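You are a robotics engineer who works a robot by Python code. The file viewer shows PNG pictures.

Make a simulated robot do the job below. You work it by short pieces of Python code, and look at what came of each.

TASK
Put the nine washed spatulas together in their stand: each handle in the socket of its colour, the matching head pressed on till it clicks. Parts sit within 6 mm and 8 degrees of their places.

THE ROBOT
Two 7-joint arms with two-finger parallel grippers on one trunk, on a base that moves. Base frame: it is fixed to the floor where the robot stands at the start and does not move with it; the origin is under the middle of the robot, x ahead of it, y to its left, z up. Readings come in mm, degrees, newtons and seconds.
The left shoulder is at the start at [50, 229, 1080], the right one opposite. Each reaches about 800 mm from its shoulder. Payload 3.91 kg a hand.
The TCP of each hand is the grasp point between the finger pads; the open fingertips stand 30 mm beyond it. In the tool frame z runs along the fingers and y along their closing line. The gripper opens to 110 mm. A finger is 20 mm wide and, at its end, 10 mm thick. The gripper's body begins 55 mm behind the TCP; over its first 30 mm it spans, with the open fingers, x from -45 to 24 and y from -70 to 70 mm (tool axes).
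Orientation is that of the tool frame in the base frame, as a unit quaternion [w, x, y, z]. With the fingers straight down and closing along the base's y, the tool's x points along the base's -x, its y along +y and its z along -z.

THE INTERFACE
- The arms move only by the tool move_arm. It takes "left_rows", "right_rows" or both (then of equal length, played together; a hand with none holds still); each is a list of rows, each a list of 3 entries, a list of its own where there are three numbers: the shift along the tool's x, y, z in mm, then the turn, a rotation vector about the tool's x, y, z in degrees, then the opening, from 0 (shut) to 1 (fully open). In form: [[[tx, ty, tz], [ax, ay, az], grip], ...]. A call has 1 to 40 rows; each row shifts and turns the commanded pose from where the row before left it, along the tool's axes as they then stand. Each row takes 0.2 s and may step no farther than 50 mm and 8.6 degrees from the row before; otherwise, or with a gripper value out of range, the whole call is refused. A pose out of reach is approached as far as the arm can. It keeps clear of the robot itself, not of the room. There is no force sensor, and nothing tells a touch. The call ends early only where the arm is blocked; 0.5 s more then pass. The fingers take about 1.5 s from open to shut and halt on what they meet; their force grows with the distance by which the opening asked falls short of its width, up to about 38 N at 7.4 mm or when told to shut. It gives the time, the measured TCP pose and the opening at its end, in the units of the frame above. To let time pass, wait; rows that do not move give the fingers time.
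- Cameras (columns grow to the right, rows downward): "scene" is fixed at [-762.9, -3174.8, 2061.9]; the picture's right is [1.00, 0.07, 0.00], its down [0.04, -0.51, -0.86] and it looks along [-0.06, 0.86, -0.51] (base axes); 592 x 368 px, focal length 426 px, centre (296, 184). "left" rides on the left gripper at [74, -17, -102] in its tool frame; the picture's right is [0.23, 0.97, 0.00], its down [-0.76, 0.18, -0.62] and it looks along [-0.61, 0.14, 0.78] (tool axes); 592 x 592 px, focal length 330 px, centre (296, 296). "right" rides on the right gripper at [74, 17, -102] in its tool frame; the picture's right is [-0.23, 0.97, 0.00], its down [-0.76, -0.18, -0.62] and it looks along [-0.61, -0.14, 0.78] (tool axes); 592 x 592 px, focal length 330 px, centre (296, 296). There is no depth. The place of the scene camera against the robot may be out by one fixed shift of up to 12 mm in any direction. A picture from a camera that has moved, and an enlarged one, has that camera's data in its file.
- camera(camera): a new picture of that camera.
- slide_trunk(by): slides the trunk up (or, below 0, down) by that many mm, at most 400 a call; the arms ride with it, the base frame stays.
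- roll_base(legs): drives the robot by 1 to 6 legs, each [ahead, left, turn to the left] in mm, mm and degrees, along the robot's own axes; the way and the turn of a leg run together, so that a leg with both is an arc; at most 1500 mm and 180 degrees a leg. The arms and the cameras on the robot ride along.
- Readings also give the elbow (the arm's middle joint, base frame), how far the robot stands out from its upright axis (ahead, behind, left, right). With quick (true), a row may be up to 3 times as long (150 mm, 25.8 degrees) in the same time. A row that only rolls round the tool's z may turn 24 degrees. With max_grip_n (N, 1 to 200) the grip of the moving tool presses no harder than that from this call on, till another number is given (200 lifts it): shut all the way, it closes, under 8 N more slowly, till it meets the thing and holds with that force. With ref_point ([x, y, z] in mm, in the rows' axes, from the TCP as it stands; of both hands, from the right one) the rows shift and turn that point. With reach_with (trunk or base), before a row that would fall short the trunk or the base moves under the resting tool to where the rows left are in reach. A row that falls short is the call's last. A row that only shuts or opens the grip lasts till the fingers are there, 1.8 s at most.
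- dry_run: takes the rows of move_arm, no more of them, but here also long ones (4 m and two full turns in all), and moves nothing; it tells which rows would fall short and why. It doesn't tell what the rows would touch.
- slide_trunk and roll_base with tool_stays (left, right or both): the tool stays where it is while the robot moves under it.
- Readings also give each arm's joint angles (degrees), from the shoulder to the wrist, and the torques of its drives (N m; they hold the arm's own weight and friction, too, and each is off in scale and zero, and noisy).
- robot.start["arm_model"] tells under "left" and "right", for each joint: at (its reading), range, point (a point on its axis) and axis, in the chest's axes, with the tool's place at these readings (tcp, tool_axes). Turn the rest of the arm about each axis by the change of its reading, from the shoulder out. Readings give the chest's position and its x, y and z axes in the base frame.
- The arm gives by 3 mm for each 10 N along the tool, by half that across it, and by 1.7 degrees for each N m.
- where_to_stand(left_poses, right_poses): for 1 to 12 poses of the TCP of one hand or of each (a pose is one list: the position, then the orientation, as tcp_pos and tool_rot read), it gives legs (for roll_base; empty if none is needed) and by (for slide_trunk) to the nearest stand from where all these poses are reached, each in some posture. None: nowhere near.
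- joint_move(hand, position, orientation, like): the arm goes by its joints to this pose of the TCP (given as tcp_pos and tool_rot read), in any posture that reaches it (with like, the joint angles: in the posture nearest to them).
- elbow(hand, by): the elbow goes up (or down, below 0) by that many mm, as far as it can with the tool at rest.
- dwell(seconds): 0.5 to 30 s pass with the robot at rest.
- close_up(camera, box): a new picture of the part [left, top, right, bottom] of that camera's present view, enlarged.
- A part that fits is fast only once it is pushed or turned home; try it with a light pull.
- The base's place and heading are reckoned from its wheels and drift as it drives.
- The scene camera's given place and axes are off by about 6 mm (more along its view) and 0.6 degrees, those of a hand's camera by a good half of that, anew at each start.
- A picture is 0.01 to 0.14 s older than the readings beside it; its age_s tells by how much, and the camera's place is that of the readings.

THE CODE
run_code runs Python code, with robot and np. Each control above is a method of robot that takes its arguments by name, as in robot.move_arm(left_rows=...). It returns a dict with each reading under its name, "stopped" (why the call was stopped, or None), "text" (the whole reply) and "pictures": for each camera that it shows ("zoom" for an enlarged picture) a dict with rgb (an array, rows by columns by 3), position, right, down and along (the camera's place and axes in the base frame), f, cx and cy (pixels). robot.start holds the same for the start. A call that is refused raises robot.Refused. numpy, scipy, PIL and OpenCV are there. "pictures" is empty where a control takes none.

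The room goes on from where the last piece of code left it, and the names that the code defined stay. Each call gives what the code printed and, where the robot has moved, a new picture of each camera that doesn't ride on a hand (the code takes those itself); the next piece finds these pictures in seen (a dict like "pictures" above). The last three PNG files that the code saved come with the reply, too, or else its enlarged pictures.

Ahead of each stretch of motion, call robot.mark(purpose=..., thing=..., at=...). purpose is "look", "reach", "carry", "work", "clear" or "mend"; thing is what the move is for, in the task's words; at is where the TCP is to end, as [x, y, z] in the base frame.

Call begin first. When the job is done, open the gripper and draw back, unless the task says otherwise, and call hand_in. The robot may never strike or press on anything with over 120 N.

Request:
begin()

```text
The code runs in /workdir/runs/start0.
time: 0.0
left_tcp_pos: [318.8, 369.3, 1090.2]
left_tool_rot: [0.0, 0.001, 1.0, 0.0]
left_gripper_width: 110.2
left_joint angles: [5.6, 117.0, 17.5, 114.6, 124.4, -98.0, 30.0]
left_joint torques: [5.57, 8.87, 5.1, -3.07, -0.05, -0.01, 0.01]
left_elbow: [56.7, 502.5, 1227.3]
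right_tcp_pos: [415.5, 37.8, 1092.9]
right_tool_rot: [-0.001, 0.0, 1.0, 0.0]
right_gripper_width: 109.6
right_joint angles: [106.4, 4.5, -72.8, 79.3, -76.4, 110.6, -100.2]
right_joint torques: [17.42, 1.45, 7.26, -0.96, 0.0, -0.08, 0.14]
right_elbow: [346.4, -233.6, 1173.3]
trunk travel left (down, up): [-300.0, 203.0]
robot x, y, heading: [-1.5, 2.8, 0.5]
stands out: [460.0, 295.0, 576.0, 298.0]
chest position: [0.2, -0.0, 1080.2]
chest axes: [[1.0, 0.0, 0.0], [0.0, 1.0, 0.0], [0.0, 0.0, 1.0]]
at 0 s; pictures: scene
```

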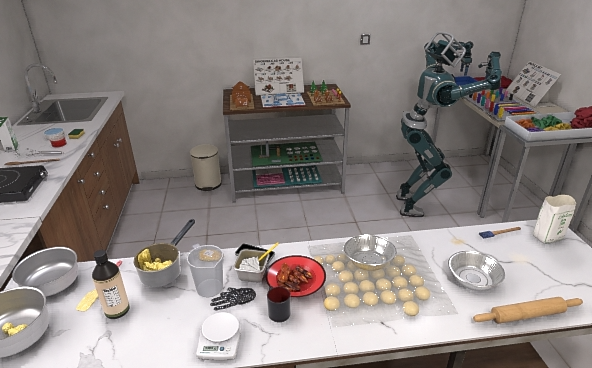

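```python
from PIL import Image
import json
print({k:v for k,v in robot.start.items() if k not in ('pictures','text')})
def save(p,name):
    Image.fromarray(np.asarray(p['rgb']).astype(np.uint8)).save(name)
r=robot.close_up(camera='scene',box=[440,40,592,160]); save(r['pictures']['zoom'],'z.png')
L=robot.camera(camera='left'); save(L['pictures']['left'],'l.png')
R=robot.camera(camera='right'); save(R['pictures']['right'],'r.png')
print(L['text'])
print({k:v for k,v in L['pictures']['left'].items() if k!='rgb'})
```

```text
{'stopped': None, 'time': 0.0, 'left_tcp_pos': [318.8, 369.3, 1090.2], 'left_tool_rot': [0.0, 0.001, 1.0, 0.0], 'left_gripper_width': 110.2, 'left_joint angles': [5.6, 117.0, 17.5, 114.6, 124.4, -98.0, 30.0], 'left_joint torques': [5.57, 8.87, 5.1, -3.07, -0.05, -0.01, 0.01], 'left_elbow': [56.7, 502.5, 1227.3], 'right_tcp_pos': [415.5, 37.8, 1092.9], 'right_tool_rot': [-0.001, 0.0, 1.0, 0.0], 'right_gripper_width': 109.6, 'right_joint angles': [106.4, 4.5, -72.8, 79.3, -76.4, 110.6, -100.2], 'right_joint torques': [17.42, 1.45, 7.26, -0.96, 0.0, -0.08, 0.14], 'right_elbow': [346.4, -233.6, 1173.3], 'trunk travel left (down, up)': [-300.0, 203.0], 'robot x, y, heading': [-1.5, 2.8, 0.5], 'stands out': [460.0, 295.0, 576.0, 298.0], 'chest position': [0.2, -0.0, 1080.2], 'chest axes': [[1.0, 0.0, 0.0], [0.0, 1.0, 0.0], [0.0, 0.0, 1.0]], 'arm_model': {'left': {'at': [5.57, 116.98, 17.52, 114.57, 124.45, -98.01, 29.97], 'range': [[-66.0, 170.0], [-23.0, 147.0], [-147.0, 147.0], [2.0, 144.0], [-164.0, 164.0], [-115.0, 115.0], [-172.0, 172.0]], 'point': [[50.0, 164.6, 0.0], [50.0, 229.0, 0.0], [45.9, 311.9, 42.0], [54.8, 502.5, 147.2], [144.0, 470.1, 171.8], [319.0, 369.2, 200.2], [319.0, 369.2, 145.2]], 'axis': [[0.0, -1.0, 0.0], [0.9953, 0.0, 0.0971], [0.0441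, -0.8911, -0.4516], [0.3822, 0.4327, -0.8165], [-0.8578, 0.4948, -0.1393], [-0.4996, -0.8662, -0.0001], [-0.0001, 0.0, 1.0]], 'slides': [False, False, False, False, False, False, False], 'tcp': [319.0, 369.2, 10.2], 'tool_axes': [[-1.0, 0.0001, -0.0001], [0.0001, 1.0, 0.0], [0.0001, 0.0, -1.0]]}, 'right': {'at': [106.43, 4.46, -72.85, 79.32, -76.38, 110.56, -100.16], 'range': [[-66.0, 170.0], [-23.0, 147.0], [-147.0, 147.0], [2.0, 144.0], [-164.0, 164.0], [-115.0, 115.0], [-172.0, 172.0]], 'point': [[50.0, -164.6, 0.0], [50.0, -229.0, 0.0], [138.9, -236.2, 26.2], [346.2, -234.1, 93.5], [380.9, -150.6, 131.6], [414.6, 37.4, 203.2], [414.6, 37.4, 148.2]], 'axis': [[0.0, -1.0, 0.0], [0.2829, 0.0, -0.9591], [0.9562, -0.0778, 0.282], [-0.2923, -0.294, 0.91], [0.1652, 0.9217, 0.3509], [-0.9843, 0.1766, -0.0003], [0.0003, -0.0003, -1.0]], 'slides': [False, False, False, False, False, False, False], 'tcp': [414.6, 37.3, 13.2], 'tool_axes': [[-1.0, 0.0001, -0.0003], [0.0001, 1.0, -0.0003], [0.0003, -0.0003, -1.0]]}}}
taken
{'position': array([ 245.3,  351. , 1191.7]), 'right': array([-0.2271,  0.9739,  0.0021]), 'down': array([0.7624, 0.1764, 0.6227]), 'along': array([ 0.606 ,  0.1431, -0.7825]), 'f': 329.6, 'cx': 296.0, 'cy': 296.0, 'age_s': 0.04}
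at 0 s; pictures: z.png, l.png, r.png
```

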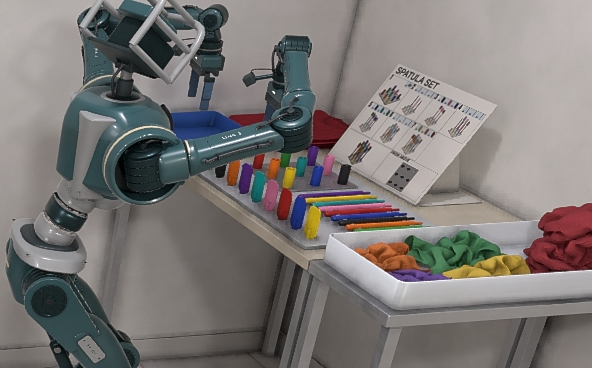

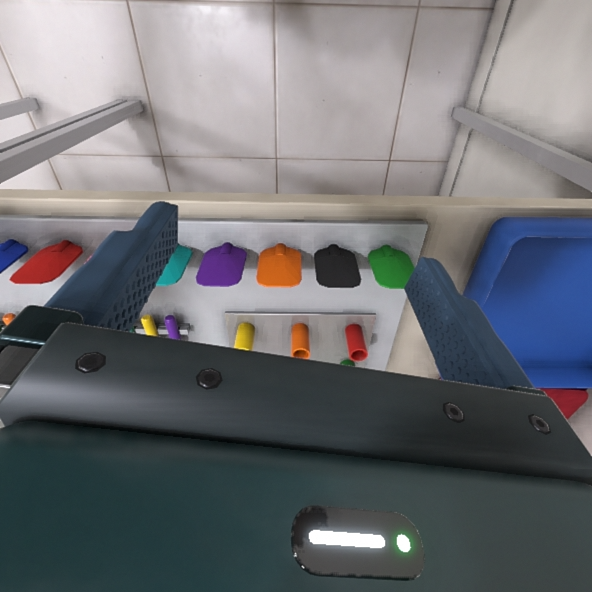

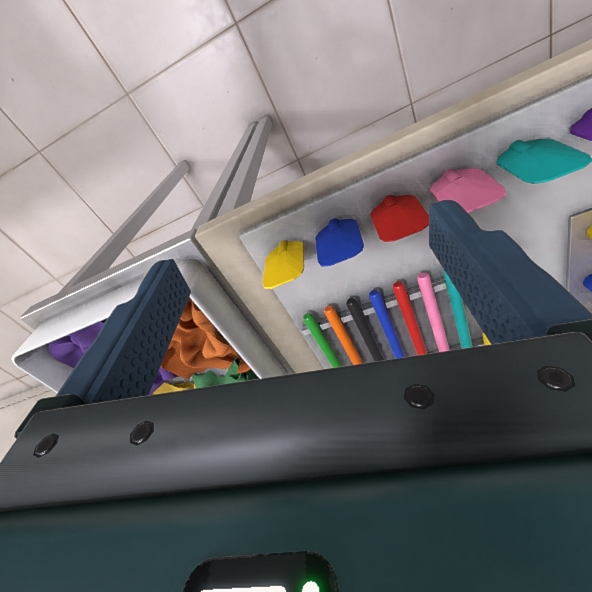

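```python
r=robot.close_up(camera='scene',box=[500,55,570,115]); save(r['pictures']['zoom'],'z1.png');print(r['pictures']['zoom']['rgb'].shape)
r=robot.close_up(camera='scene',box=[470,70,555,125]); save(r['pictures']['zoom'],'z2.png')
r=robot.close_up(camera='left',box=[190,220,430,380]); save(r['pictures']['zoom'],'z3.png')
print({k:v for k,v in r['pictures']['zoom'].items() if k!='rgb'})
```

```text
(368, 592, 3)
{'position': array([ 245.3,  351. , 1191.7]), 'right': array([-0.2271,  0.9739,  0.0021]), 'down': array([0.7624, 0.1764, 0.6227]), 'along': array([ 0.606 ,  0.1431, -0.7825]), 'f': 813.1, 'cx': 261.5, 'cy': 286.1, 'age_s': 0.04}
at 0 s; pictures: z1.png, z2.png, z3.png
```

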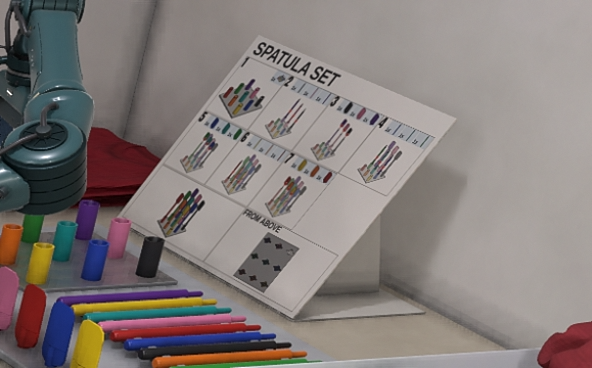

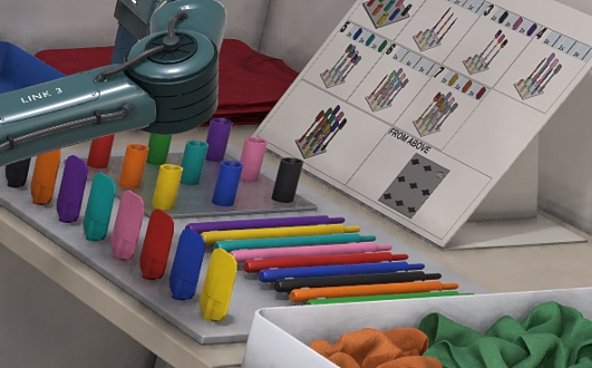

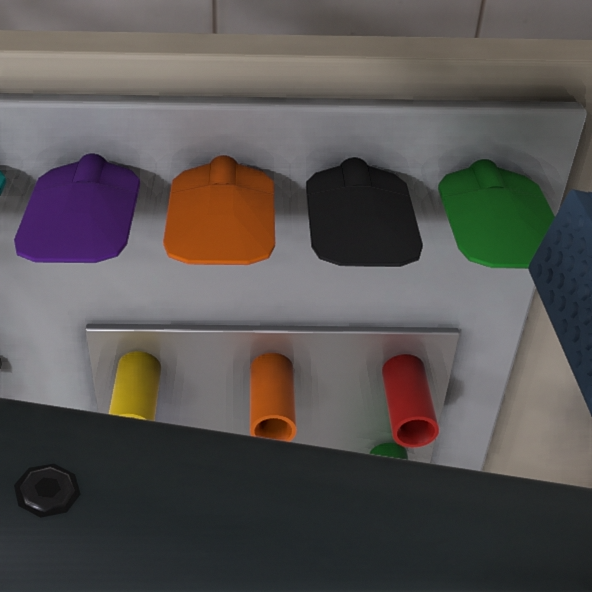

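```python
import cv2
from scipy.spatial.transform import Rotation as Rot
np.set_printoptions(precision=2,suppress=True,linewidth=160)
def ray(p,u,v):
    d=np.array(p['along'])+np.array(p['right'])*(u-p['cx'])/p['f']+np.array(p['down'])*(v-p['cy'])/p['f']
    return np.array(p['position'],float),d/np.linalg.norm(d)
def proj(p,X):
    d=np.asarray(X,float)-np.array(p['position'])
    z=d@np.array(p['along'])
    return np.stack([p['cx']+p['f']*(d@np.array(p['right']))/z,p['cy']+p['f']*(d@np.array(p['down']))/z],-1)
def onz(p,u,v,z):
    o,d=ray(p,u,v); return o+d*(z-o[2])/d[2]
def tri(*obs):
    A=np.zeros((3,3));b=np.zeros(3)
    for p,u,v in obs:
        o,d=ray(p,u,v);M=np.eye(3)-np.outer(d,d);A+=M;b+=M@o
    X=np.linalg.solve(A,b)
    return X,[np.round(proj(p,X)-[u,v],1) for p,u,v in obs]
def zoom(cam,box,name=None):
    p=robot.close_up(camera=cam,box=list(box))['pictures']['zoom']
    if name: save(p,name)
    return p
L0=L['pictures']['left'];R0=R['pictures']['right']
S0=robot.camera(camera='scene')['pictures']['scene']
zl=zoom('left',[0,200,200,400],'z1.png')
zr=zoom('right',[412,70,592,250],'z2.png')
zr2=zoom('right',[230,180,490,400],'z3.png')
for z in (R0,zl,zr,zr2): print({k:v for k,v in z.items() if k!='rgb'})
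```

```text
{'position': array([ 340.5,   54.4, 1194.9]), 'right': array([ 0.23,  0.97, -0.  ]), 'down': array([ 0.76, -0.18,  0.62]), 'along': array([ 0.61, -0.14, -0.78]), 'f': 329.6, 'cx': 296.0, 'cy': 296.0, 'age_s': 0.043}
{'position': array([ 245.3,  351. , 1191.7]), 'right': array([-0.23,  0.97,  0.  ]), 'down': array([0.76, 0.18, 0.62]), 'along': array([ 0.61,  0.14, -0.78]), 'f': 975.7, 'cx': 876.2, 'cy': 284.2, 'age_s': 0.04}
{'position': array([ 340.5,   54.4, 1194.9]), 'right': array([ 0.23,  0.97, -0.  ]), 'down': array([ 0.76, -0.18,  0.62]), 'along': array([ 0.61, -0.14, -0.78]), 'f': 1084.1, 'cx': -381.5, 'cy': 743.3, 'age_s': 0.043}
{'position': array([ 340.5,   54.4, 1194.9]), 'right': array([ 0.23,  0.97, -0.  ]), 'down': array([ 0.76, -0.18,  0.62]), 'along': array([ 0.61, -0.14, -0.78]), 'f': 750.5, 'cx': 150.3, 'cy': 309.7, 'age_s': 0.043}
at 0 s; pictures: z1.png, z2.png, z3.png
```

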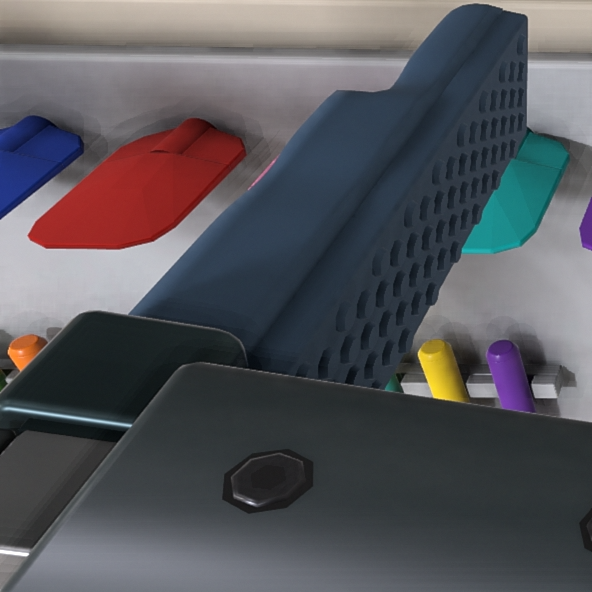

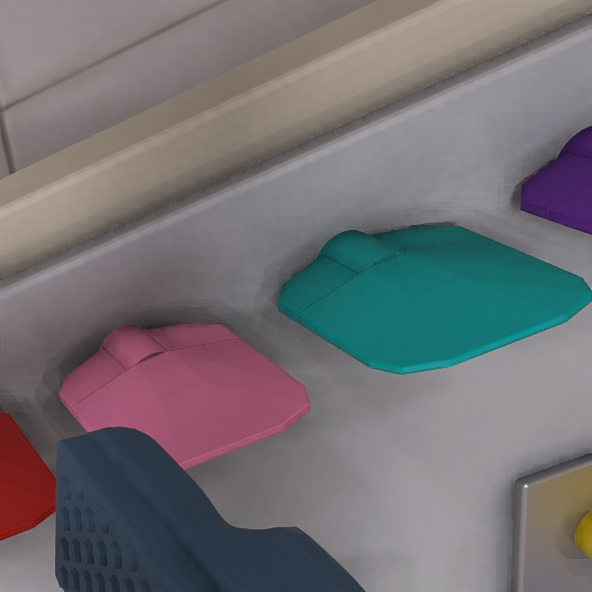

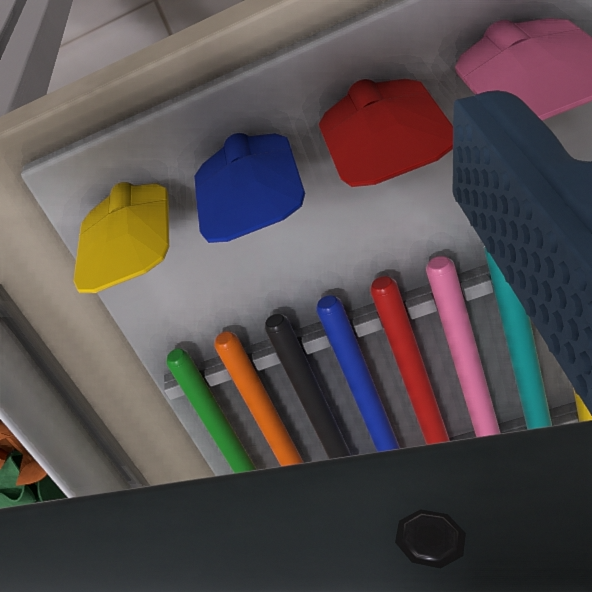

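```python
zl3=dict(L0);zl3.update(f=813.1,cx=261.5,cy=286.1)
print('plate corner',tri((zl3,87,326),(zr,524,485)))
print('orange end',tri((zl,27,346),(zr2,227,340)))
print('red top corner',tri((zl,47,248),(zr2,351,185)))
print('red boss',tri((zl,197,121),(zr2,364,82)))
print('blue boss',tri((zl,36,118),(zr2,236,135)))
```

```text
plate corner (array([571.97, 324.67, 840.12]), [array([0.3, 4.2]), array([-3.3, -6.3])])
orange end (array([639.71,  31.43, 849.02]), [array([0.2, 3.6]), array([-1.2, -2.5])])
red top corner (array([519.99, 103.65, 902.51]), [array([-0.5, -2.8]), array([1. , 2.2])])
red boss (array([502.33, 124.23, 834.85]), [array([0.6, 2.6]), array([-0.9, -2. ])])
blue boss (array([517.13,  58.38, 832.7 ]), [array([0.6, 2.1]), array([-0.8, -1.5])])
at 0 s; pictures: none, as the robot has not moved
```

```python
def big(p,name,s=2):
    im=Image.fromarray(np.asarray(p['rgb']).astype(np.uint8)); im.resize((im.width*s,im.height*s),Image.LANCZOS).save(name)
s1=zoom('scene',[468,80,538,123.5]); big(s1,'z1.png')
s2=zoom('scene',[380,90,580,225]); big(s2,'z2.png')
s3=zoom('scene',[502,60,566,112]); big(s3,'z3.png')
for z in (s1,s2,s3): print({k:v for k,v in z.items() if k!='rgb'})
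```

```text
{'position': array([ -762.9, -3174.8,  2061.9]), 'right': array([1.  , 0.07, 0.  ]), 'down': array([ 0.04, -0.51, -0.86]), 'along': array([-0.06,  0.86, -0.51]), 'f': 3604.2, 'cx': -1454.6, 'cy': 879.6, 'age_s': 0.038}
{'position': array([ -762.9, -3174.8,  2061.9]), 'right': array([1.  , 0.07, 0.  ]), 'down': array([ 0.04, -0.51, -0.86]), 'along': array([-0.06,  0.86, -0.51]), 'f': 1161.7, 'cx': -205.6, 'cy': 256.2, 'age_s': 0.038}
{'position': array([ -762.9, -3174.8,  2061.9]), 'right': array([1.  , 0.07, 0.  ]), 'down': array([ 0.04, -0.51, -0.86]), 'along': array([-0.06,  0.86, -0.51]), 'f': 3016.0, 'cx': -1388.3, 'cy': 877.5, 'age_s': 0.038}
at 0 s; pictures: z1.png, z2.png, z3.png
```

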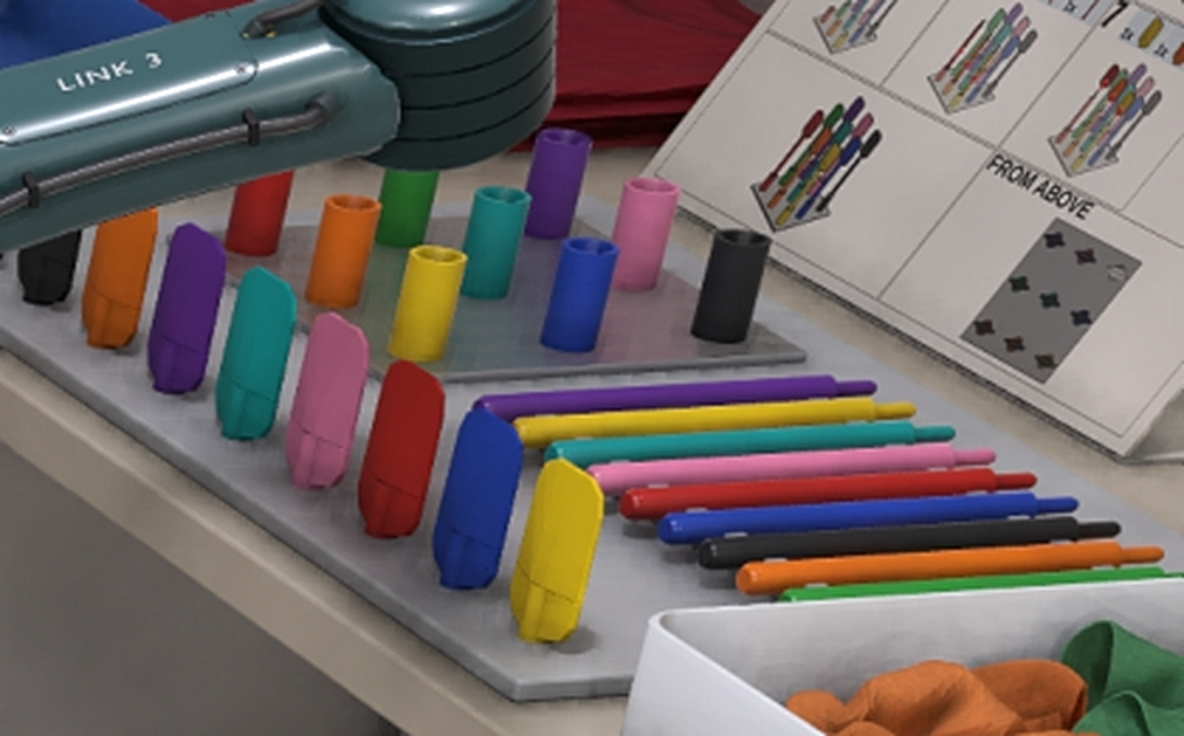

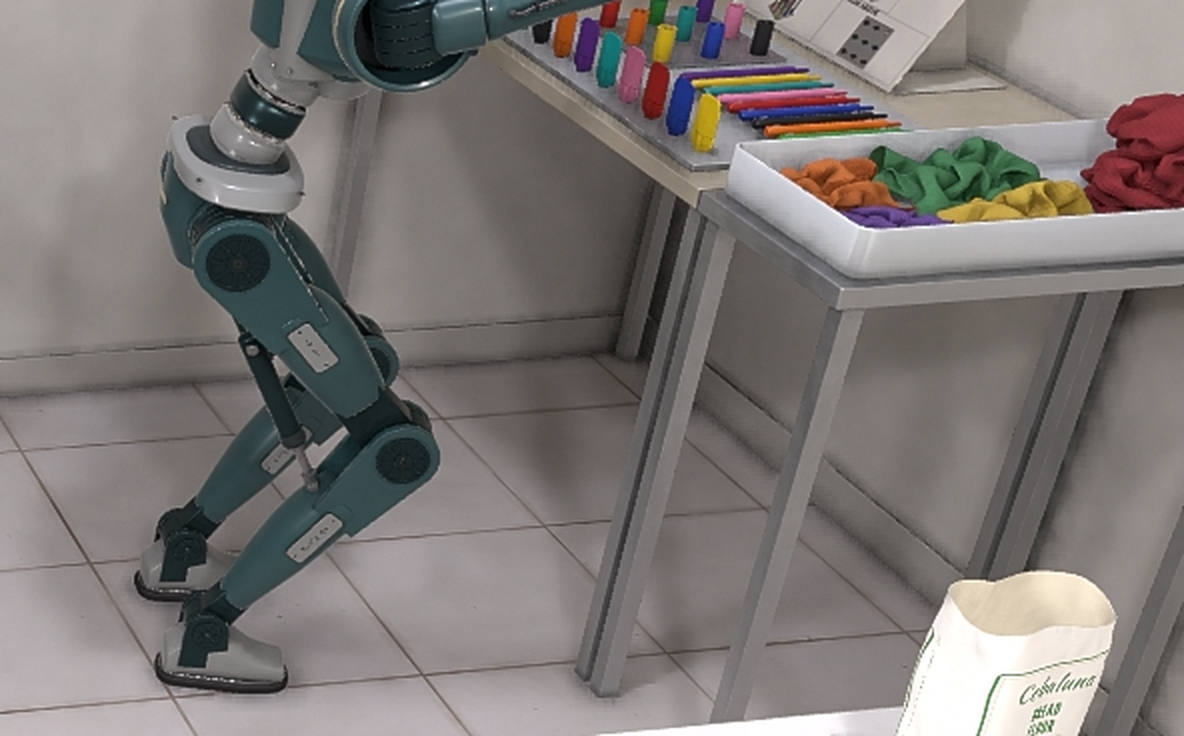

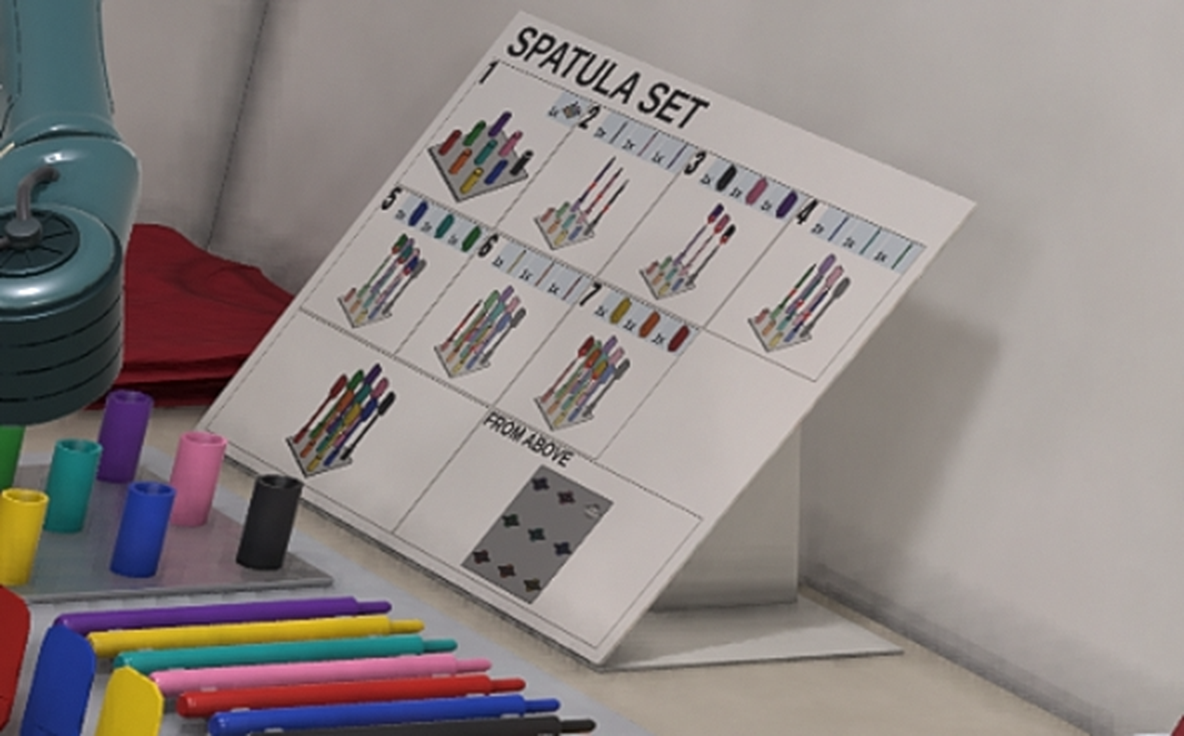

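```python
Xo=np.array([639.7,31.4,849.0])
print('pred orange end',proj(s1,Xo)*2)
mc=onz(zr2,22,172,831); print('mat corner',mc,proj(s1,mc)*2)
print('red boss',proj(s1,[502.3,124.2,834.9])*2,'blue boss',proj(s1,[517.1,58.4,832.7])*2)
print('plate corner',proj(s1,[572,324.7,838])*2)
for z in (880,890,900): print('orange socket top',onz(zl3,273,428,z),proj(s1,onz(zl3,273,428,z))*2)
print('socket base',onz(zl3,272,368,837),proj(s1,onz(zl3,272,368,837))*2)
# mat edge direction
a=onz(zl3,0,98,831);b=onz(zl3,585,105,831);print(a,b,np.degrees(np.arctan2(*(b-a)[[0,1]])))
print(np.degrees(np.arctan2(*(b-mc)[[0,1]])))
```

```text
pred orange end [675.61 566.62]
mat corner [513.85 -57.44 831.  ] [446.05 670.39]
red boss [296.15 514.11] blue boss [372.09 571.28]
plate corner [317.12 363.93]
orange socket top [585.7  437.81 880.  ] [294.18 206.68]
orange socket top [574.78 435.03 890.  ] [278.08 188.62]
orange socket top [563.86 432.24 900.  ] [261.92 170.49]
socket base [580.34 436.48 837.  ] [264.73 289.9 ]
[440.84 268.95 831.  ] [380.84 543.54 831.  ] -12.326305128308354
-12.480095769134543
at 0 s; pictures: none, as the robot has not moved
```

```python
s1c=dict(s1); s1c['cx']+=34; s1c['cy']+=6
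TH=np.radians(12.45)
U=np.array([np.cos(TH),np.sin(TH),0]);V=np.array([-np.sin(TH),np.cos(TH),0]);Z=np.array([0,0,1.])
RT=np.stack([U,V,Z],1)
toT=lambda X:np.asarray(X)@RT
frT=lambda X:np.asarray(X)@RT.T
for n,(a,b) in dict(orange=(352,203),yellow=(439,254),teal=(503,194),blue=(591,246),purple=(564,136),pink=(654,186),black=(744,237)).items():
    print('socket',n,toT(onz(s1c,a/2,b/2,888)))
for n,(a,b,c,d,e,f) in dict(purple=(474,408,836,386,877,387),yellow=(513,433,875,409,915,410),teal=(545,455,913,432,955,433),pink=(587,477,954,455,996,457),red=(621,503,994,480,1037,481),blue=(659,528,1035,503,1078,504),black=(698,553,1077,527,1122,528),orange=(736,578,1120,553,1164,554)).items():
    print('handle',n,toT(onz(s1c,a/2,b/2,849)),toT(onz(s1c,c/2,d/2,849)),toT(onz(s1c,e/2,f/2,849)))
for n,(a,b) in dict(green=(178,356),orange=(227,340),black=(277,322),blue=(329,305),red=(384,286),pink=(440,266)).items():
    print('handle end R',n,toT(onz(zr2,a,b,849)))
for n,(a,b) in dict(yellow=(433,350),purple=(503,350)).items():
    print('handle end L',n,toT(onz(zl,a,b,849)))
for n,(a,b) in dict(yellow=(121,186),blue=(236,137),red=(364,83),pink=(500,25)).items():
    print('head R',n,toT(onz(zr2,a,b,833)))
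for n,(a,b) in dict(purple=(93,156),orange=(225,158),black=(354,160),green=(483,162)).items():
    print('head L',n,toT(onz(zl3,a,b,833)))
print('orange head top',toT(onz(zl3,219,262,905)),toT(onz(zl3,219,262,915)))
print('sockets L',toT(onz(zl3,273,428,888)),toT(onz(zl3,415,431,888)))
print('table edge',toT(onz(zl3,300,36,825)),'mat edge',toT(onz(zl3,300,101,831)))
s3c=dict(s3); s3c['cx']+=34*3016/3604; s3c['cy']+=6*3016/3604
print('sheet bottom',toT(onz(s3c,598/2,665/2,825)),toT(onz(s3c,200/2,432/2,825)))
```

```text
socket orange [660.07 303.03 888.  ]
socket yellow [662.21 224.67 888.  ]
socket teal [742.48 305.1  888.  ]
socket blue [742.77 224.99 888.  ]
socket purple [823.07 386.36 888.  ]
socket pink [824.55 305.73 888.  ]
socket black [825.13 226.62 888.  ]
handle purple [629.36 118.11 849.  ] [819.57 121.27 849.  ] [838.44 117.11 849.  ]
handle yellow [629.5   83.55 849.  ] [819.69  88.97 849.  ] [837.94  84.92 849.  ]
handle teal [628.53  53.77 849.  ] [819.34  57.25 849.  ] [838.4  53.1 849. ]
handle pink [632.24  23.76 849.  ] [820.41  25.81 849.  ] [838.52  20.47 849.  ]
handle red [629.33 -10.1  849.  ] [819.42  -7.51 849.  ] [838.63 -11.64 849.  ]
handle blue [629.   -42.47 849.  ] [820.46 -37.96 849.  ] [839.53 -42.04 849.  ]
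handle black [629.14 -74.37 849.  ] [821.18 -69.19 849.  ] [841.01 -73.37 849.  ]
handle orange [ 628.82 -105.7   849.  ] [ 820.8  -102.31  849.  ] [ 840.02 -106.37  849.  ]
handle end R green [ 632.7  -139.65  849.  ]
handle end R orange [ 633.67 -107.39  849.  ]
handle end R black [633.39 -75.17 849.  ]
handle end R blue [634.36 -43.34 849.  ]
handle end R red [634.62 -10.7  849.  ]
handle end R pink [634.42  21.33 849.  ]
handle end L yellow [629.83  84.37 849.  ]
handle end L purple [629.51 117.49 849.  ]
head R yellow [ 519.19 -121.93  833.  ]
head R blue [519.4  -54.83 833.  ]
head R red [519.88  13.18 833.  ]
head R pink [520.05  78.93 833.  ]
head L purple [518.35 208.82 833.  ]
head L orange [518.79 274.78 833.  ]
head L black [519.24 339.5  833.  ]
head L green [519.7  404.51 833.  ]
orange head top [529.95 274.33 905.  ] [522.46 274.87 915.  ]
sockets L [657.3  300.95 888.  ] [659.03 380.04 888.  ]
table edge [458.79 310.2  825.  ] mat edge [488.46 311.19 831.  ]
sheet bottom [944.68  70.56 825.  ] [949.49 492.16 825.  ]
at 0 s; pictures: none, as the robot has not moved
```

```python
from scipy.optimize import least_squares
AM=robot.start['arm_model']
def fk(side,q,full=False):
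    m=AM[side];T=np.eye(4);pts=[]
    for i in range(7):
        a=np.array(m['axis'][i]);a=a/np.linalg.norm(a);p=np.array(m['point'][i])
        pts.append(T[:3,:3]@p+T[:3,3])
        Rm=cv2.Rodrigues(a*np.radians(q[i]-m['at'][i]))[0]
        A=np.eye(4);A[:3,:3]=Rm;A[:3,3]=p-Rm@p;T=T@A
    P=T[:3,:3]@np.array(m['tcp'])+T[:3,3];Rr=T[:3,:3]@np.array(m['tool_axes']).T
    return (P,Rr,np.array(pts)) if full else (P,Rr)
def ik(side,P,Rm,q0=None,n=6,seed=0):
    m=AM[side];lo,hi=np.array(m['range']).T;rs=np.random.RandomState(seed);best=[]
    def f(q):
        p,r=fk(side,q)
        c=(q-(lo+hi)/2)/((hi-lo)/2)
        return np.r_[p-P,200*cv2.Rodrigues(r@Rm.T)[0].ravel(),1.0*c**4]
    for k in range(n):
        s=np.array(q0 if (q0 is not None and k==0) else lo+(hi-lo)*(0.15+0.7*rs.rand(7)))
        r=least_squares(f,np.clip(s,lo+.1,hi-.1),bounds=(lo,hi),max_nfev=60)
        e=np.linalg.norm(r.fun[:6]);mg=np.min(np.minimum(r.x-lo,hi-r.x))
        best.append((e>1,-mg if e<=1 else e,r.x,e,mg))
    best.sort(key=lambda t:t[:2]);return best[0][2:]
def Rtool(pitch,yaw=0):
    # table frame; pitch: 0 down, + pointing away from robot; camera on robot side/below
    R0_=np.diag([-1.,1,-1])
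    return Rot.from_euler('z',yaw,degrees=True).as_matrix()@Rot.from_euler('y',-pitch,degrees=True).as_matrix()@R0_
print(Rtool(45))
def test(side,base,poses,q0=None):
    bu,bv,bz,byaw=base;Rb=Rot.from_euler('z',byaw,degrees=True).as_matrix()
    for n,P,Rm in poses:
        q,e,mg=ik(side,Rb.T@(np.array(P)-[bu,bv,bz]),Rb.T@Rm,q0,n=4)
        pts=fk(side,q,True)[2]
        print(n,'e%.1f mg%.0f'%(e,mg),np.round(q),'elb',np.round(pts[3]),'wr',np.round(pts[5]))
import time
t=time.time()
b=40
poses=[('hg',[735,-140,865],Rtool(-b)),('hp',[735,118,865],Rtool(-b)),
 ('s purple',[810,382,950],Rtool(90-b,20)),('s red',[645,382,950],Rtool(90-b,20)),('s yel',[645,224,950],Rtool(90-b,20)),
 ('hd yel',[527,-122,890],Rtool(0)),('hd teal',[527,144,890],Rtool(0)),('hd green',[527,405,890],Rtool(0)),
 ('top purple',[824,382,1130],Rtool(0)),('top purple30',[824,382,1130],Rtool(30)),('top yel',[660,224,1130],Rtool(0))]
test('right',(300,220,1230,0),poses)
print(time.time()-t)
```

```text
[[-0.71  0.    0.71]
 [ 0.    1.    0.  ]
 [-0.71  0.   -0.71]]
hg e0.0 mg16 [  75.   37. -109.   51.  108.  -99.   12.] elb [ 297. -402.  -74.] wr [ 557. -360. -219.]
hp e0.0 mg19 [  74.   11. -106.   51.  -65.   96. -142.] elb [ 344. -271.  -93.] wr [ 557. -102. -219.]
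s purple e0.0 mg0 [ 24. -23. -42.  79. -21. -67.  28.] elb [ 179.  -98. -250.] wr [ 373.  112. -158.]
s red e0.0 mg12 [ 18. -11. -71. 104. -25. -87.  48.] elb [ 148. -153. -285.] wr [ 208.  112. -158.]
s yel e0.0 mg13 [ 23.  21. -71. 131. -12. -89.  54.] elb [ 170. -322. -271.] wr [ 208.  -46. -158.]
hd yel e0.0 mg6 [-39. 112. -12. 138.  58. -43.  68.] elb [ 137. -517.   77.] wr [ 227. -342. -150.]
hd teal e0.0 mg11 [  68.   29. -107.  133.   57.  -84.  109.] elb [ 308. -363. -110.] wr [ 227.  -76. -150.]
hd green e0.0 mg4 [ 60. -19. -97.  86.  62. -91. 107.] elb [ 296. -108. -145.] wr [ 227.  185. -150.]
top purple e17.3 mg0 [ 101.  -23.  -90.   32.  -81.   93. -125.] elb [323. -89.  52.] wr [509. 144.  88.]
top purple30 e0.0 mg7 [ 97. -16. -86.  60.  65. -88.  76.] elb [ 340. -124.   35.] wr [429. 162.  65.]
top yel e0.0 mg34 [ 116.   15. -100.  106.  -66.   81.  -93.] elb [ 325. -292.  131.] wr [360.   4.  90.]
7.72574782371521
at 0 s; pictures: none, as the robot has not moved
```

```python
s2c=dict(s2); s2c['cx']+=34*1161.7/3604; s2c['cy']+=6*1161.7/3604
def ony(p,u,v,y):
    o,d=ray(p,u,v); return o+d*(y-o[1])/d[1]
for n,(a,b,y) in dict(hip=(238,262,-150),knee=(403,458,-150),kneefront=(440,458,-150),ankle=(207,633,-150),pelvfront=(303,180,-20),pelvback=(165,150,20),waist=(268,108,0),chestfront=(368,85,-40),thighfront=(300,250,-120)).items():
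    print(n,ony(s2c,a/2,b/2,y))
print('wall',toT(onz(L0,505,10,0)),toT(onz(L0,440,195,0)),onz(L0,440,195,0))
print('bin',toT(onz(L0,470,280,890)),toT(onz(L0,500,222,890)))
def quat(Rb):
    x,y,z,w=Rot.from_matrix(Rb).as_quat();return [w,x,y,z]
def pose(Pt,Rt): return [float(a) for a in frT(Pt)]+[float(a) for a in quat(RT@Rt)]
b=40
poses=[('hg',[742,-140,865],Rtool(-b)),('hp',[742,118,865],Rtool(-b)),
 ('s purple',[810,382,950],Rtool(90-b,25)),('s red',[645,382,950],Rtool(90-b,25)),('s yel',[645,224,950],Rtool(90-b,25)),
 ('hd yel',[527,-122,875],Rtool(0,90)),('hd red',[527,13,875],Rtool(0,90)),('hd purple',[527,209,875],Rtool(0,90)),('hd green',[527,405,875],Rtool(0,90)),
 ('top purple',[824,382,1110],Rtool(0,90)),('top red',[660,382,1110],Rtool(0,90)),('top yel',[660,224,1110],Rtool(0,90))]
r=robot.where_to_stand(right_poses=[pose(P,Rm) for n,P,Rm in poses]);print(r['text'])
test('right',(290,250,1250,15),poses,[70,10,-100,80,70,-90,20])
```

```text
hip [-104.49 -150.    706.34]
knee [ 173.58 -150.    403.75]
kneefront [ 226.02 -150.    405.89]
ankle [ -66.86 -150.     86.45]
pelvfront [ -2.54 -20.   778.29]
pelvback [-194.62   20.    802.25]
waist [-62.48   0.   877.23]
chestfront [ 59.71 -40.   929.3 ]
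thighfront [ -15.04 -120.    714.05]
wall [257.6  863.68   0.  ] [778.04 833.44   0.  ] [580.06 981.58   0.  ]
bin [530.2  489.33 890.  ] [459.21 495.   890.  ]
legs: [[150.0, 225.0, 0.0], [0.0, 0.0, 60.0]]
by: 200.0
hg e0.0 mg20 [  66.   60. -102.   57.  105.  -95.    9.] elb [ 205. -488.  -74.] wr [ 454. -525. -239.]
hp e0.0 mg24 [  69.   38. -101.   67.  -68.   91. -139.] elb [ 289. -403.  -95.] wr [ 520. -276. -239.]
s purple e0.0 mg44 [ 62.  21. -89.  97.  14. -69.  80.] elb [ 312. -319. -139.] wr [ 393.  -32. -178.]
s red e0.0 mg25 [ 20.   9. -67. 118. -21. -90.  56.] elb [ 161. -260. -288.] wr [ 234.   10. -178.]
s yel e0.0 mg4 [ -1.  36. -50. 140. -17. -78.  51.] elb [  57. -398. -261.] wr [ 193. -142. -178.]
hd yel e0.0 mg11 [  50.  110. -111.  133. -129.   41.  144.] elb [ -22. -527.   50.] wr [ 133. -421. -185.]
hd red e0.1 mg0 [ -43.   63.   -6.  144. -144.   80.  154.] elb [ -32. -505. -117.] wr [ 168. -290. -185.]
hd purple e0.0 mg11 [  58.   36. -106.  133.   48.  -85.   28.] elb [ 270. -394. -144.] wr [ 218. -101. -185.]
hd green e0.0 mg22 [  63.   -1. -102.   99.   61.  -84.   29.] elb [ 324. -204. -145.] wr [ 269.   88. -185.]
top purple e0.0 mg25 [ 99.   6. -96.  60. 100. -90. -21.] elb [ 357. -241.   46.] wr [550. -11.  50.]
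top red e0.0 mg33 [107.  10. -99.  97. 106. -82.  10.] elb [ 347. -263.   86.] wr [391.  32.  50.]
top yel e0.0 mg20 [ 110.   40. -101.  124.  104.  -83.    6.] elb [ 287. -413.   81.] wr [ 351. -121.   50.]
at 0 s; pictures: scene
```

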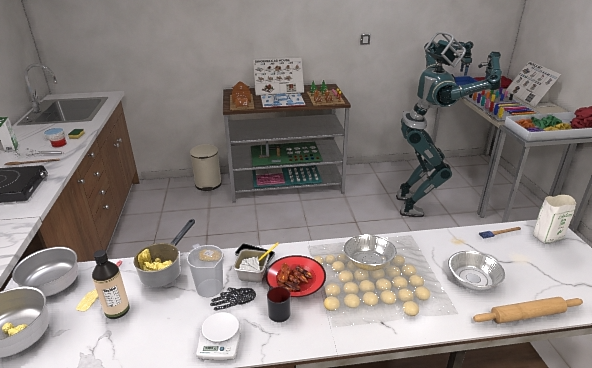

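```python
for px in [(380,160),(400,158),(440,153),(478,148)]:
    print('wall base',onz(S0,px[0]-4,px[1]-.7,0))
print(onz(s2c,10/2,397/2,0),onz(s2c,590/2,357/2,0),toT(onz(s2c,10/2,397/2,0)),toT(onz(s2c,590/2,357/2,0)))
def wts(side,base,poses):
    bu,bv,bz,byaw=base;Rb=Rot.from_euler('z',byaw,degrees=True).as_matrix()
    for n,P,Rm in poses:
        p=Rb.T@(np.array(P)-[bu,bv,bz])+[0,0,1080]
        r=robot.where_to_stand(**{side+'_poses':[[float(a) for a in p]+[float(a) for a in quat(Rb.T@Rm)]]})
        print(n,r['text'].replace('\n',' '))
wts('right',(290,230,1250,15),poses)
```

```text
wall base [-215.01  841.76    0.  ]
wall base [ -0.25 903.22   0.  ]
wall base [ 445.84 1053.88    0.  ]
wall base [ 890.41 1209.87    0.  ]
[-290.29  772.95    0.  ] [ 855.75 1024.27    0.  ] [-116.83  817.35    0.  ] [1056.45  815.7     0.  ]
hg legs: [[75.0, -75.0, 0.0]] by: 0.0
hp legs: [[75.0, 0.0, 0.0]] by: 0.0
s purple legs: [] by: 0.0
s red legs: [] by: 0.0
s yel legs: [] by: 0.0
hd yel legs: [] by: 0.0
hd red legs: [] by: 100.0
hd purple legs: [] by: -100.0
hd green legs: [] by: 0.0
top purple legs: [[75.0, 75.0, 0.0]] by: 0.0
top red legs: [] by: 0.0
top yel legs: [] by: 0.0
at 0 s; pictures: scene
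```

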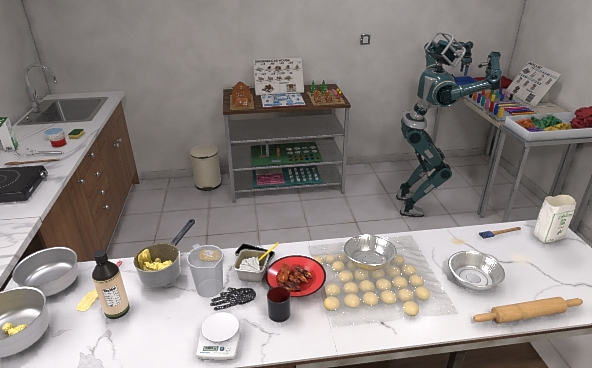

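```python
def Rq(q): return Rot.from_quat([q[1],q[2],q[3],q[0]]).as_matrix()
def rel_row(P0,R0_,P1,R1,g):
    return [[float(a) for a in R0_.T@(np.asarray(P1)-P0)],[float(a) for a in Rot.from_matrix(R0_.T@R1).as_rotvec(degrees=True)],float(g)]
st=robot.start
def dry(side,base,poses,chain=False):
    bu,bv,bz,byaw=base;Rb=Rot.from_euler('z',byaw,degrees=True).as_matrix()
    P0=np.array(st[side+'_tcp_pos']);R0_=Rq(st[side+'_tool_rot'])
    for n,P,Rm in poses:
        p=Rb.T@(np.array(P)-[bu,bv,bz])+[0,0,1080]
        r=robot.dry_run(**{side+'_rows':[rel_row(P0,R0_,p,Rb.T@Rm,1)]})
        print(n,np.round(p),r['text'].replace('\n',' '))
    return r
r=dry('right',(290,230,1250,15),poses);print(r.keys())
```

```text
hg [ 341. -474.  695.] every row is in reach
hp [ 408. -225.  695.] every row is in reach
s purple [542.  12. 780.] every row is in reach
s red [382.  55. 780.] every row is in reach
s yel [341. -98. 780.] right hand would fall short: row 1 (row 1: joint 3, 5 at its end (1 is at the shoulder); short by 12.0 mm and 2.0 degrees; another posture of the arm reaches the last pose; with reach_with the robot looks for a place from which the rows are in reach)
hd yel [ 138. -401.  705.] right hand would fall short: row 1 (row 1: joint 4 at its end (1 is at the shoulder); short by 313.0 mm and 36.0 degrees; another posture of the arm reaches the last pose; with reach_with the robot looks for a place from which the rows are in reach)
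hd red [ 173. -271.  705.] right hand would fall short: row 1 (row 1: joint 4 at its end (1 is at the shoulder); short by 200.0 mm and 27.0 degrees; the last pose is in reach with the trunk moved by 50.0 mm; with reach_with the robot looks for a place from which the rows are in reach)
hd purple [223. -82. 705.] right hand would fall short: row 1 (row 1: the arm would meet the robot's body; short by 14.0 mm and 2.0 degrees; the last pose is in reach with the trunk moved by -50.0 mm; with reach_with the robot looks for a place from which the rows are in reach)
hd green [274. 108. 705.] every row is in reach
top purple [555.   9. 940.] right hand would fall short: row 1 (row 1: joint 7 at its end (1 is at the shoulder); short by 58.0 mm and 21.0 degrees; another posture of the arm reaches the last pose; with reach_with the robot looks for a place from which the rows are in reach)
top red [397.  51. 940.] every row is in reach
top yel [ 356. -102.  940.] every row is in reach
dict_keys(['stopped', 'text', 'every row is in reach', 'pictures'])
at 0 s; pictures: scene
```

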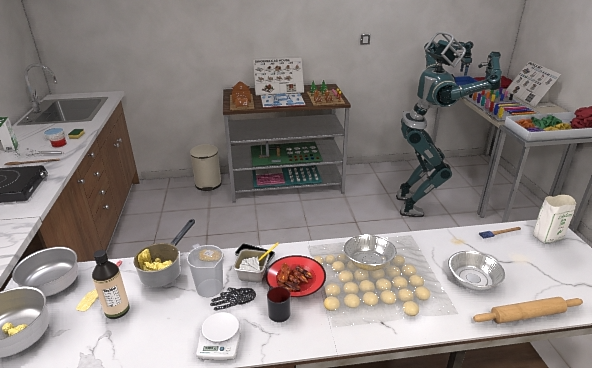

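```python
z=zoom('right',[495,110,592,207],'z1.png')
z=zoom('right',[255,215,335,295],'z2.png')
s4=zoom('scene',[488,100,512,120]); big(s4,'z3.png',2)
```

```text
at 0 s; pictures: z1.png, z2.png, z3.png
```

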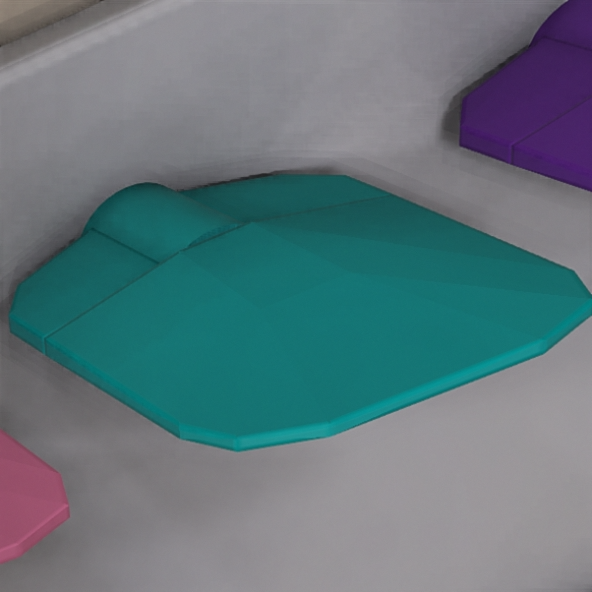

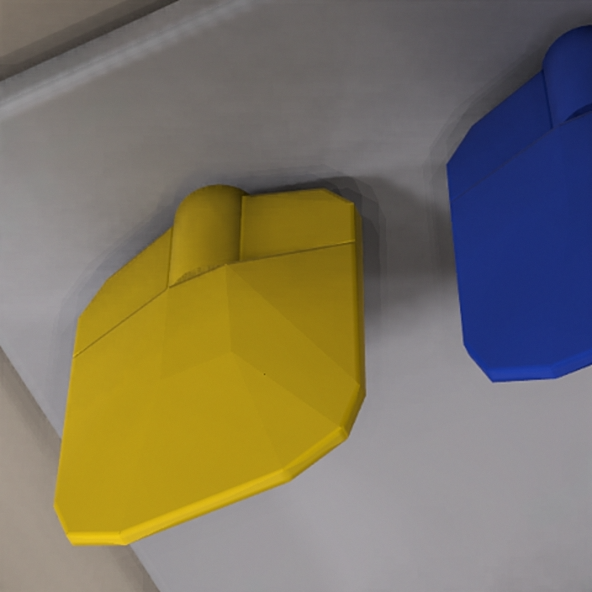

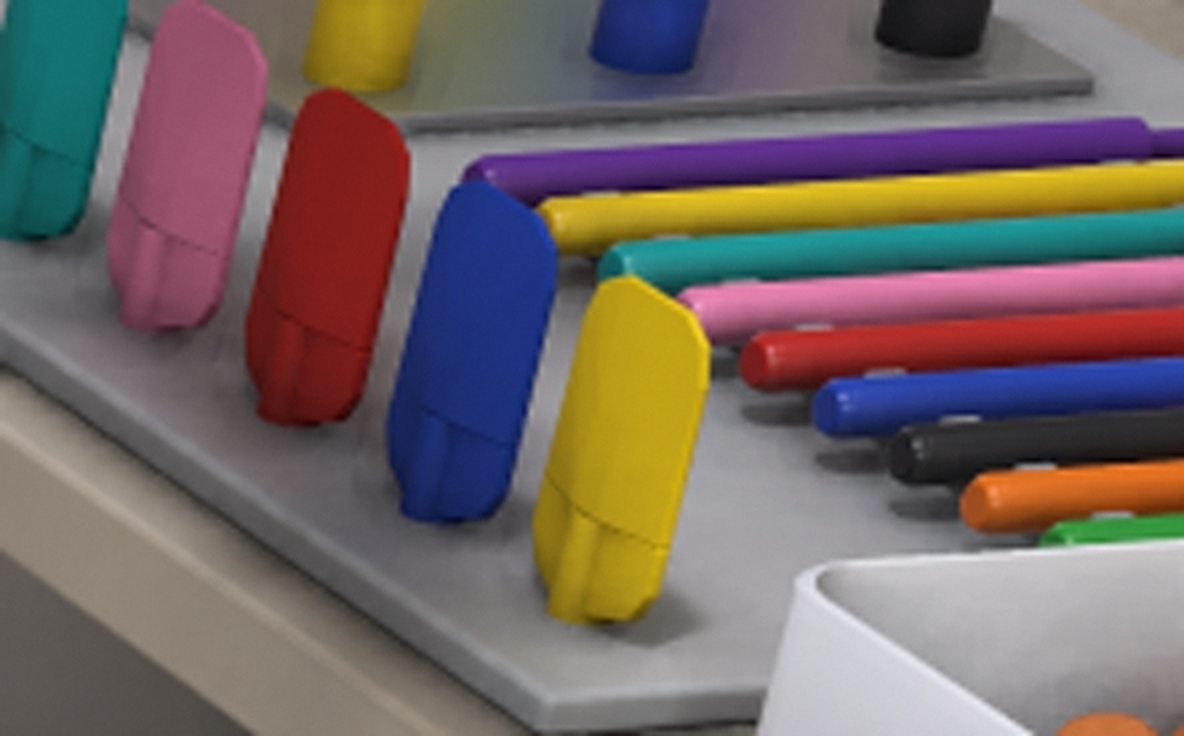

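```python
def chain(side,base,poses,st=None,cz=1080):
    st=st or robot.start
    bu,bv,bz,byaw=base;Rb=Rot.from_euler('z',byaw,degrees=True).as_matrix()
    P0=np.array(st[side+'_tcp_pos']);R0_=Rq(st[side+'_tool_rot']);rows=[]
    for P,Rm in poses:
        p=Rb.T@(np.array(P)-[bu,bv,bz])+[0,0,cz];rows.append(rel_row(P0,R0_,p,Rb.T@Rm,1));P0,R0_=p,Rb.T@Rm
    return robot.dry_run(**{side+'_rows':rows})['text'].replace('\n',' ')
SO=dict(purple=(824,382),pink=(824,303),black=(824,224),green=(742,382),teal=(742,303),blue=(742,224),red=(660,382),orange=(660,303),yellow=(660,224))
HV=dict(green=-140,orange=-107,black=-75,blue=-43,red=-11,pink=21,teal=53,yellow=85,purple=117)
DV=dict(yellow=-122,blue=-55,red=12,pink=78,teal=143,purple=209,orange=275,black=340,green=405)
base=(240,215,1265,25);b=40
for c in SO:
    su,sv=SO[c]
    ps=[([742,HV[c],960],Rtool(-b)),([742,HV[c],864],Rtool(-b)),([742,HV[c],960],Rtool(-b)),([su-15,sv,1030],Rtool(90-b,25)),([su-15,sv,950],Rtool(90-b,25)),([su-90,sv-30,1030],Rtool(90-b,25))]
    print(c,'handle',chain('right',base,ps))
for yw in (-90,90):
  for c in SO:
    su,sv=SO[c]
    ps=[([527,DV[c],960],Rtool(0,yw)),([527,DV[c],875],Rtool(0,yw)),([527,DV[c],980],Rtool(0,yw)),([su,sv,1120],Rtool(0,yw)),([su,sv,1070],Rtool(0,yw)),([su,sv,1160],Rtool(0,yw))]
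    print(c,'head',yw,chain('right',base,ps)[:260])
```

```text
purple handle every row is in reach
pink handle every row is in reach
black handle right hand would fall short: row 5, 6 (row 5: joint 5 at its end (1 is at the shoulder); short by 26.0 mm and 0.0 degrees; another posture of the arm reaches the last pose; with reach_with the robot looks for a place from which the rows are in reach)
green handle every row is in reach
teal handle every row is in reach
blue handle right hand would fall short: row 5, 6 (row 5: joint 3, 5 at its end (1 is at the shoulder); short by 62.0 mm and 1.0 degrees; the last pose is in reach with the trunk moved by 50.0 mm; with reach_with the robot looks for a place from which the rows are in reach)
red handle every row is in reach
orange handle right hand would fall short: row 6 (row 6: joint 4 at its end (1 is at the shoulder); short by 7.0 mm and 0.0 degrees; the last pose is in reach with the trunk moved by 50.0 mm; with reach_with the robot looks for a place from which the rows are in reach)
yellow handle right hand would fall short: row 4, 5, 6 (row 4: joint 4 at its end (1 is at the shoulder); short by 18.0 mm and 8.0 degrees; the last pose is in reach with the trunk moved by 100.0 mm; with reach_with the robot looks for a place from which the rows are in reach)
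purple head -90 every row is in reach
pink head -90 right hand would fall short: row 1, 2, 3, 4 (row 1: joint 4 at its end (1 is at the shoulder); short by 142.0 mm and 34.0 degrees; another posture of the arm reaches the last pose; with reach_with the robot looks for a place from which the rows are in reach)
black head -90 every row is in reach
green head -90 every row is in reach
teal head -90 right hand would fall short: row 1, 2, 3 (row 1: joint 4 at its end (1 is at the shoulder); short by 49.0 mm and 13.0 degrees; another posture of the arm reaches the last pose; with reach_with the robot looks for a place from which the rows are in reach)
blue head -90 right hand would fall short: row 1, 2, 3, 4 (row 1: joint 4 at its end (1 is at the shoulder); short by 266.0 mm and 52.0 degrees; another posture of the arm reaches the last pose; with reach_with the robot looks for a place from which the rows are in reach)
red head -90 right hand would fall short: row 1, 2, 3, 4 (row 1: joint 4 at its end (1 is at the shoulder); short by 208.0 mm and 45.0 degrees; another posture of the arm reaches the last pose; with reach_with the robot looks for a place from which the rows are in reach)
orange head -90 every row is in reach
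yellow head -90 right hand would fall short: row 1, 2, 3, 4 (row 1: joint 4 at its end (1 is at the shoulder); short by 322.0 mm and 59.0 degrees; another posture of the arm reaches the last pose; with reach_with the robot looks for a place from which the rows are in reach)
purple head 90 right hand would fall short: row 4, 5, 6 (row 4: joint 7 at its end (1 is at the shoulder); short by 189.0 mm and 0.0 degrees; another posture of the arm reaches the last pose; with reach_with the robot looks for a place from which the rows are in reach)
pink head 90 right hand would fall short: row 1, 2, 3, 4, 5, 6 (row 1: joint 4 at its end (1 is at the shoulder); short by 141.0 mm and 19.0 degrees; another posture of the arm reaches the last pose; with reach_with the robot looks for a place from which the rows are in re
black head 90 right hand would fall short: row 4, 5, 6 (row 4: joint 7 at its end (1 is at the shoulder); short by 179.0 mm and 0.0 degrees; another posture of the arm reaches the last pose; with reach_with the robot looks for a place from which the rows are in reach)
green head 90 right hand would fall short: row 4, 5, 6 (row 4: joint 7 at its end (1 is at the shoulder); short by 86.0 mm and 0.0 degrees; another posture of the arm reaches the last pose; with reach_with the robot looks for a place from which the rows are in reach)
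teal head 90 right hand would fall short: row 1, 2, 3, 4, 5, 6 (row 1: joint 4 at its end (1 is at the shoulder); short by 49.0 mm and 7.0 degrees; another posture of the arm reaches the last pose; with reach_with the robot looks for a place from which the rows are in reac
blue head 90 right hand would fall short: row 1, 2, 3, 4, 5, 6 (row 1: joint 4 at its end (1 is at the shoulder); short by 266.0 mm and 30.0 degrees; another posture of the arm reaches the last pose; with reach_with the robot looks for a place from which the rows are in re
red head 90 right hand would fall short: row 1, 2, 3, 4 (row 1: joint 4 at its end (1 is at the shoulder); short by 205.0 mm and 25.0 degrees; another posture of the arm reaches the last pose; with reach_with the robot looks for a place from which the rows are in reach)
orange head 90 every row is in reach
yellow head 90 right hand would fall short: row 1, 2, 3, 4, 5 (row 1: joint 4 at its end (1 is at the shoulder); short by 321.0 mm and 33.0 degrees; another posture of the arm reaches the last pose; with reach_with the robot looks for a place from which the rows are in reach
at 0 s; pictures: scene
```

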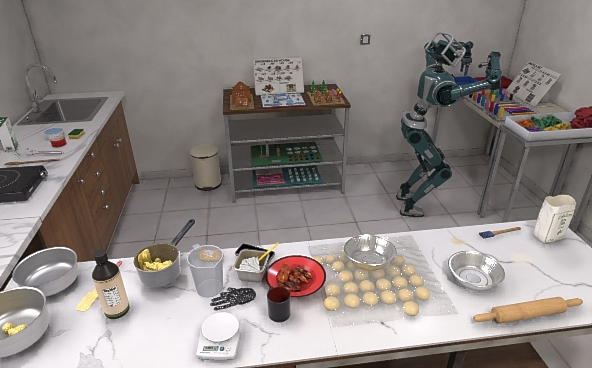

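```python
def hpick(c,b,g,up=0):
    Rm=Rtool(-b);return (np.array([629+g,HV[c],849+up])-20*Rm[:,2],Rm)
def hplace(c,b,g,psi,up=0,back=0):
    Rm=Rtool(90-b,psi);return (np.array([*SO[c],838+g+up])-(20+back)*Rm[:,2],Rm)
def alltest(base,b=35,g=95,psi=40,yw=-90):
    for c in SO:
        ps=[hpick(c,b,g,70),hpick(c,b,g),hpick(c,b,g,70),hplace(c,b,g,psi,80),hplace(c,b,g,psi),hplace(c,b,g,psi,30,60),hpick('pink',b,g,100)]
        print(c,'handle',chain('right',base,ps)[:150])
    for c in SO:
        su,sv=SO[c]
        ps=[([600,DV[c],1000],Rtool(0,yw)),([527,DV[c],950],Rtool(0,yw)),([527,DV[c],875],Rtool(0,yw)),([527,DV[c],915],Rtool(0,yw)),([600,150,1100],Rtool(0,yw)),([su,sv,1120],Rtool(0,yw)),([su,sv,1070],Rtool(0,yw)),([su,sv,1150],Rtool(0,yw))]
        print(c,'head',yw,chain('right',base,ps)[:150])
alltest((259,220,1275,5))
```

```text
purple handle every row is in reach
pink handle every row is in reach
black handle every row is in reach
green handle right hand would fall short: row 2, 5, 6 (row 2: joint 7 at its end (1 is at the shoulder); short by 5.0 mm and 0.0 degrees; another posture of the ar
teal handle right hand would fall short: row 5, 6 (row 5: joint 5 at its end (1 is at the shoulder); short by 71.0 mm and 1.0 degrees; another posture of the arm 
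blue handle every row is in reach
red handle right hand would fall short: row 5, 6 (row 5: joint 2, 3, 5 at its end (1 is at the shoulder); short by 22.0 mm and 1.0 degrees; another posture of th
orange handle right hand would fall short: row 4, 5, 6, 7 (row 4: joint 5 at its end (1 is at the shoulder); short by 22.0 mm and 5.0 degrees; another posture of th
yellow handle right hand would fall short: row 4, 5, 6, 7 (row 4: joint 5 at its end (1 is at the shoulder); short by 13.0 mm and 7.0 degrees; another posture of th
purple head -90 right hand would fall short: row 6, 7, 8 (row 6: joint 2 at its end (1 is at the shoulder); short by 20.0 mm and 0.0 degrees; no clear posture reaches
pink head -90 every row is in reach
black head -90 every row is in reach
green head -90 every row is in reach
teal head -90 every row is in reach
blue head -90 every row is in reach
red head -90 every row is in reach
orange head -90 every row is in reach
yellow head -90 every row is in reach
at 0 s; pictures: scene
```

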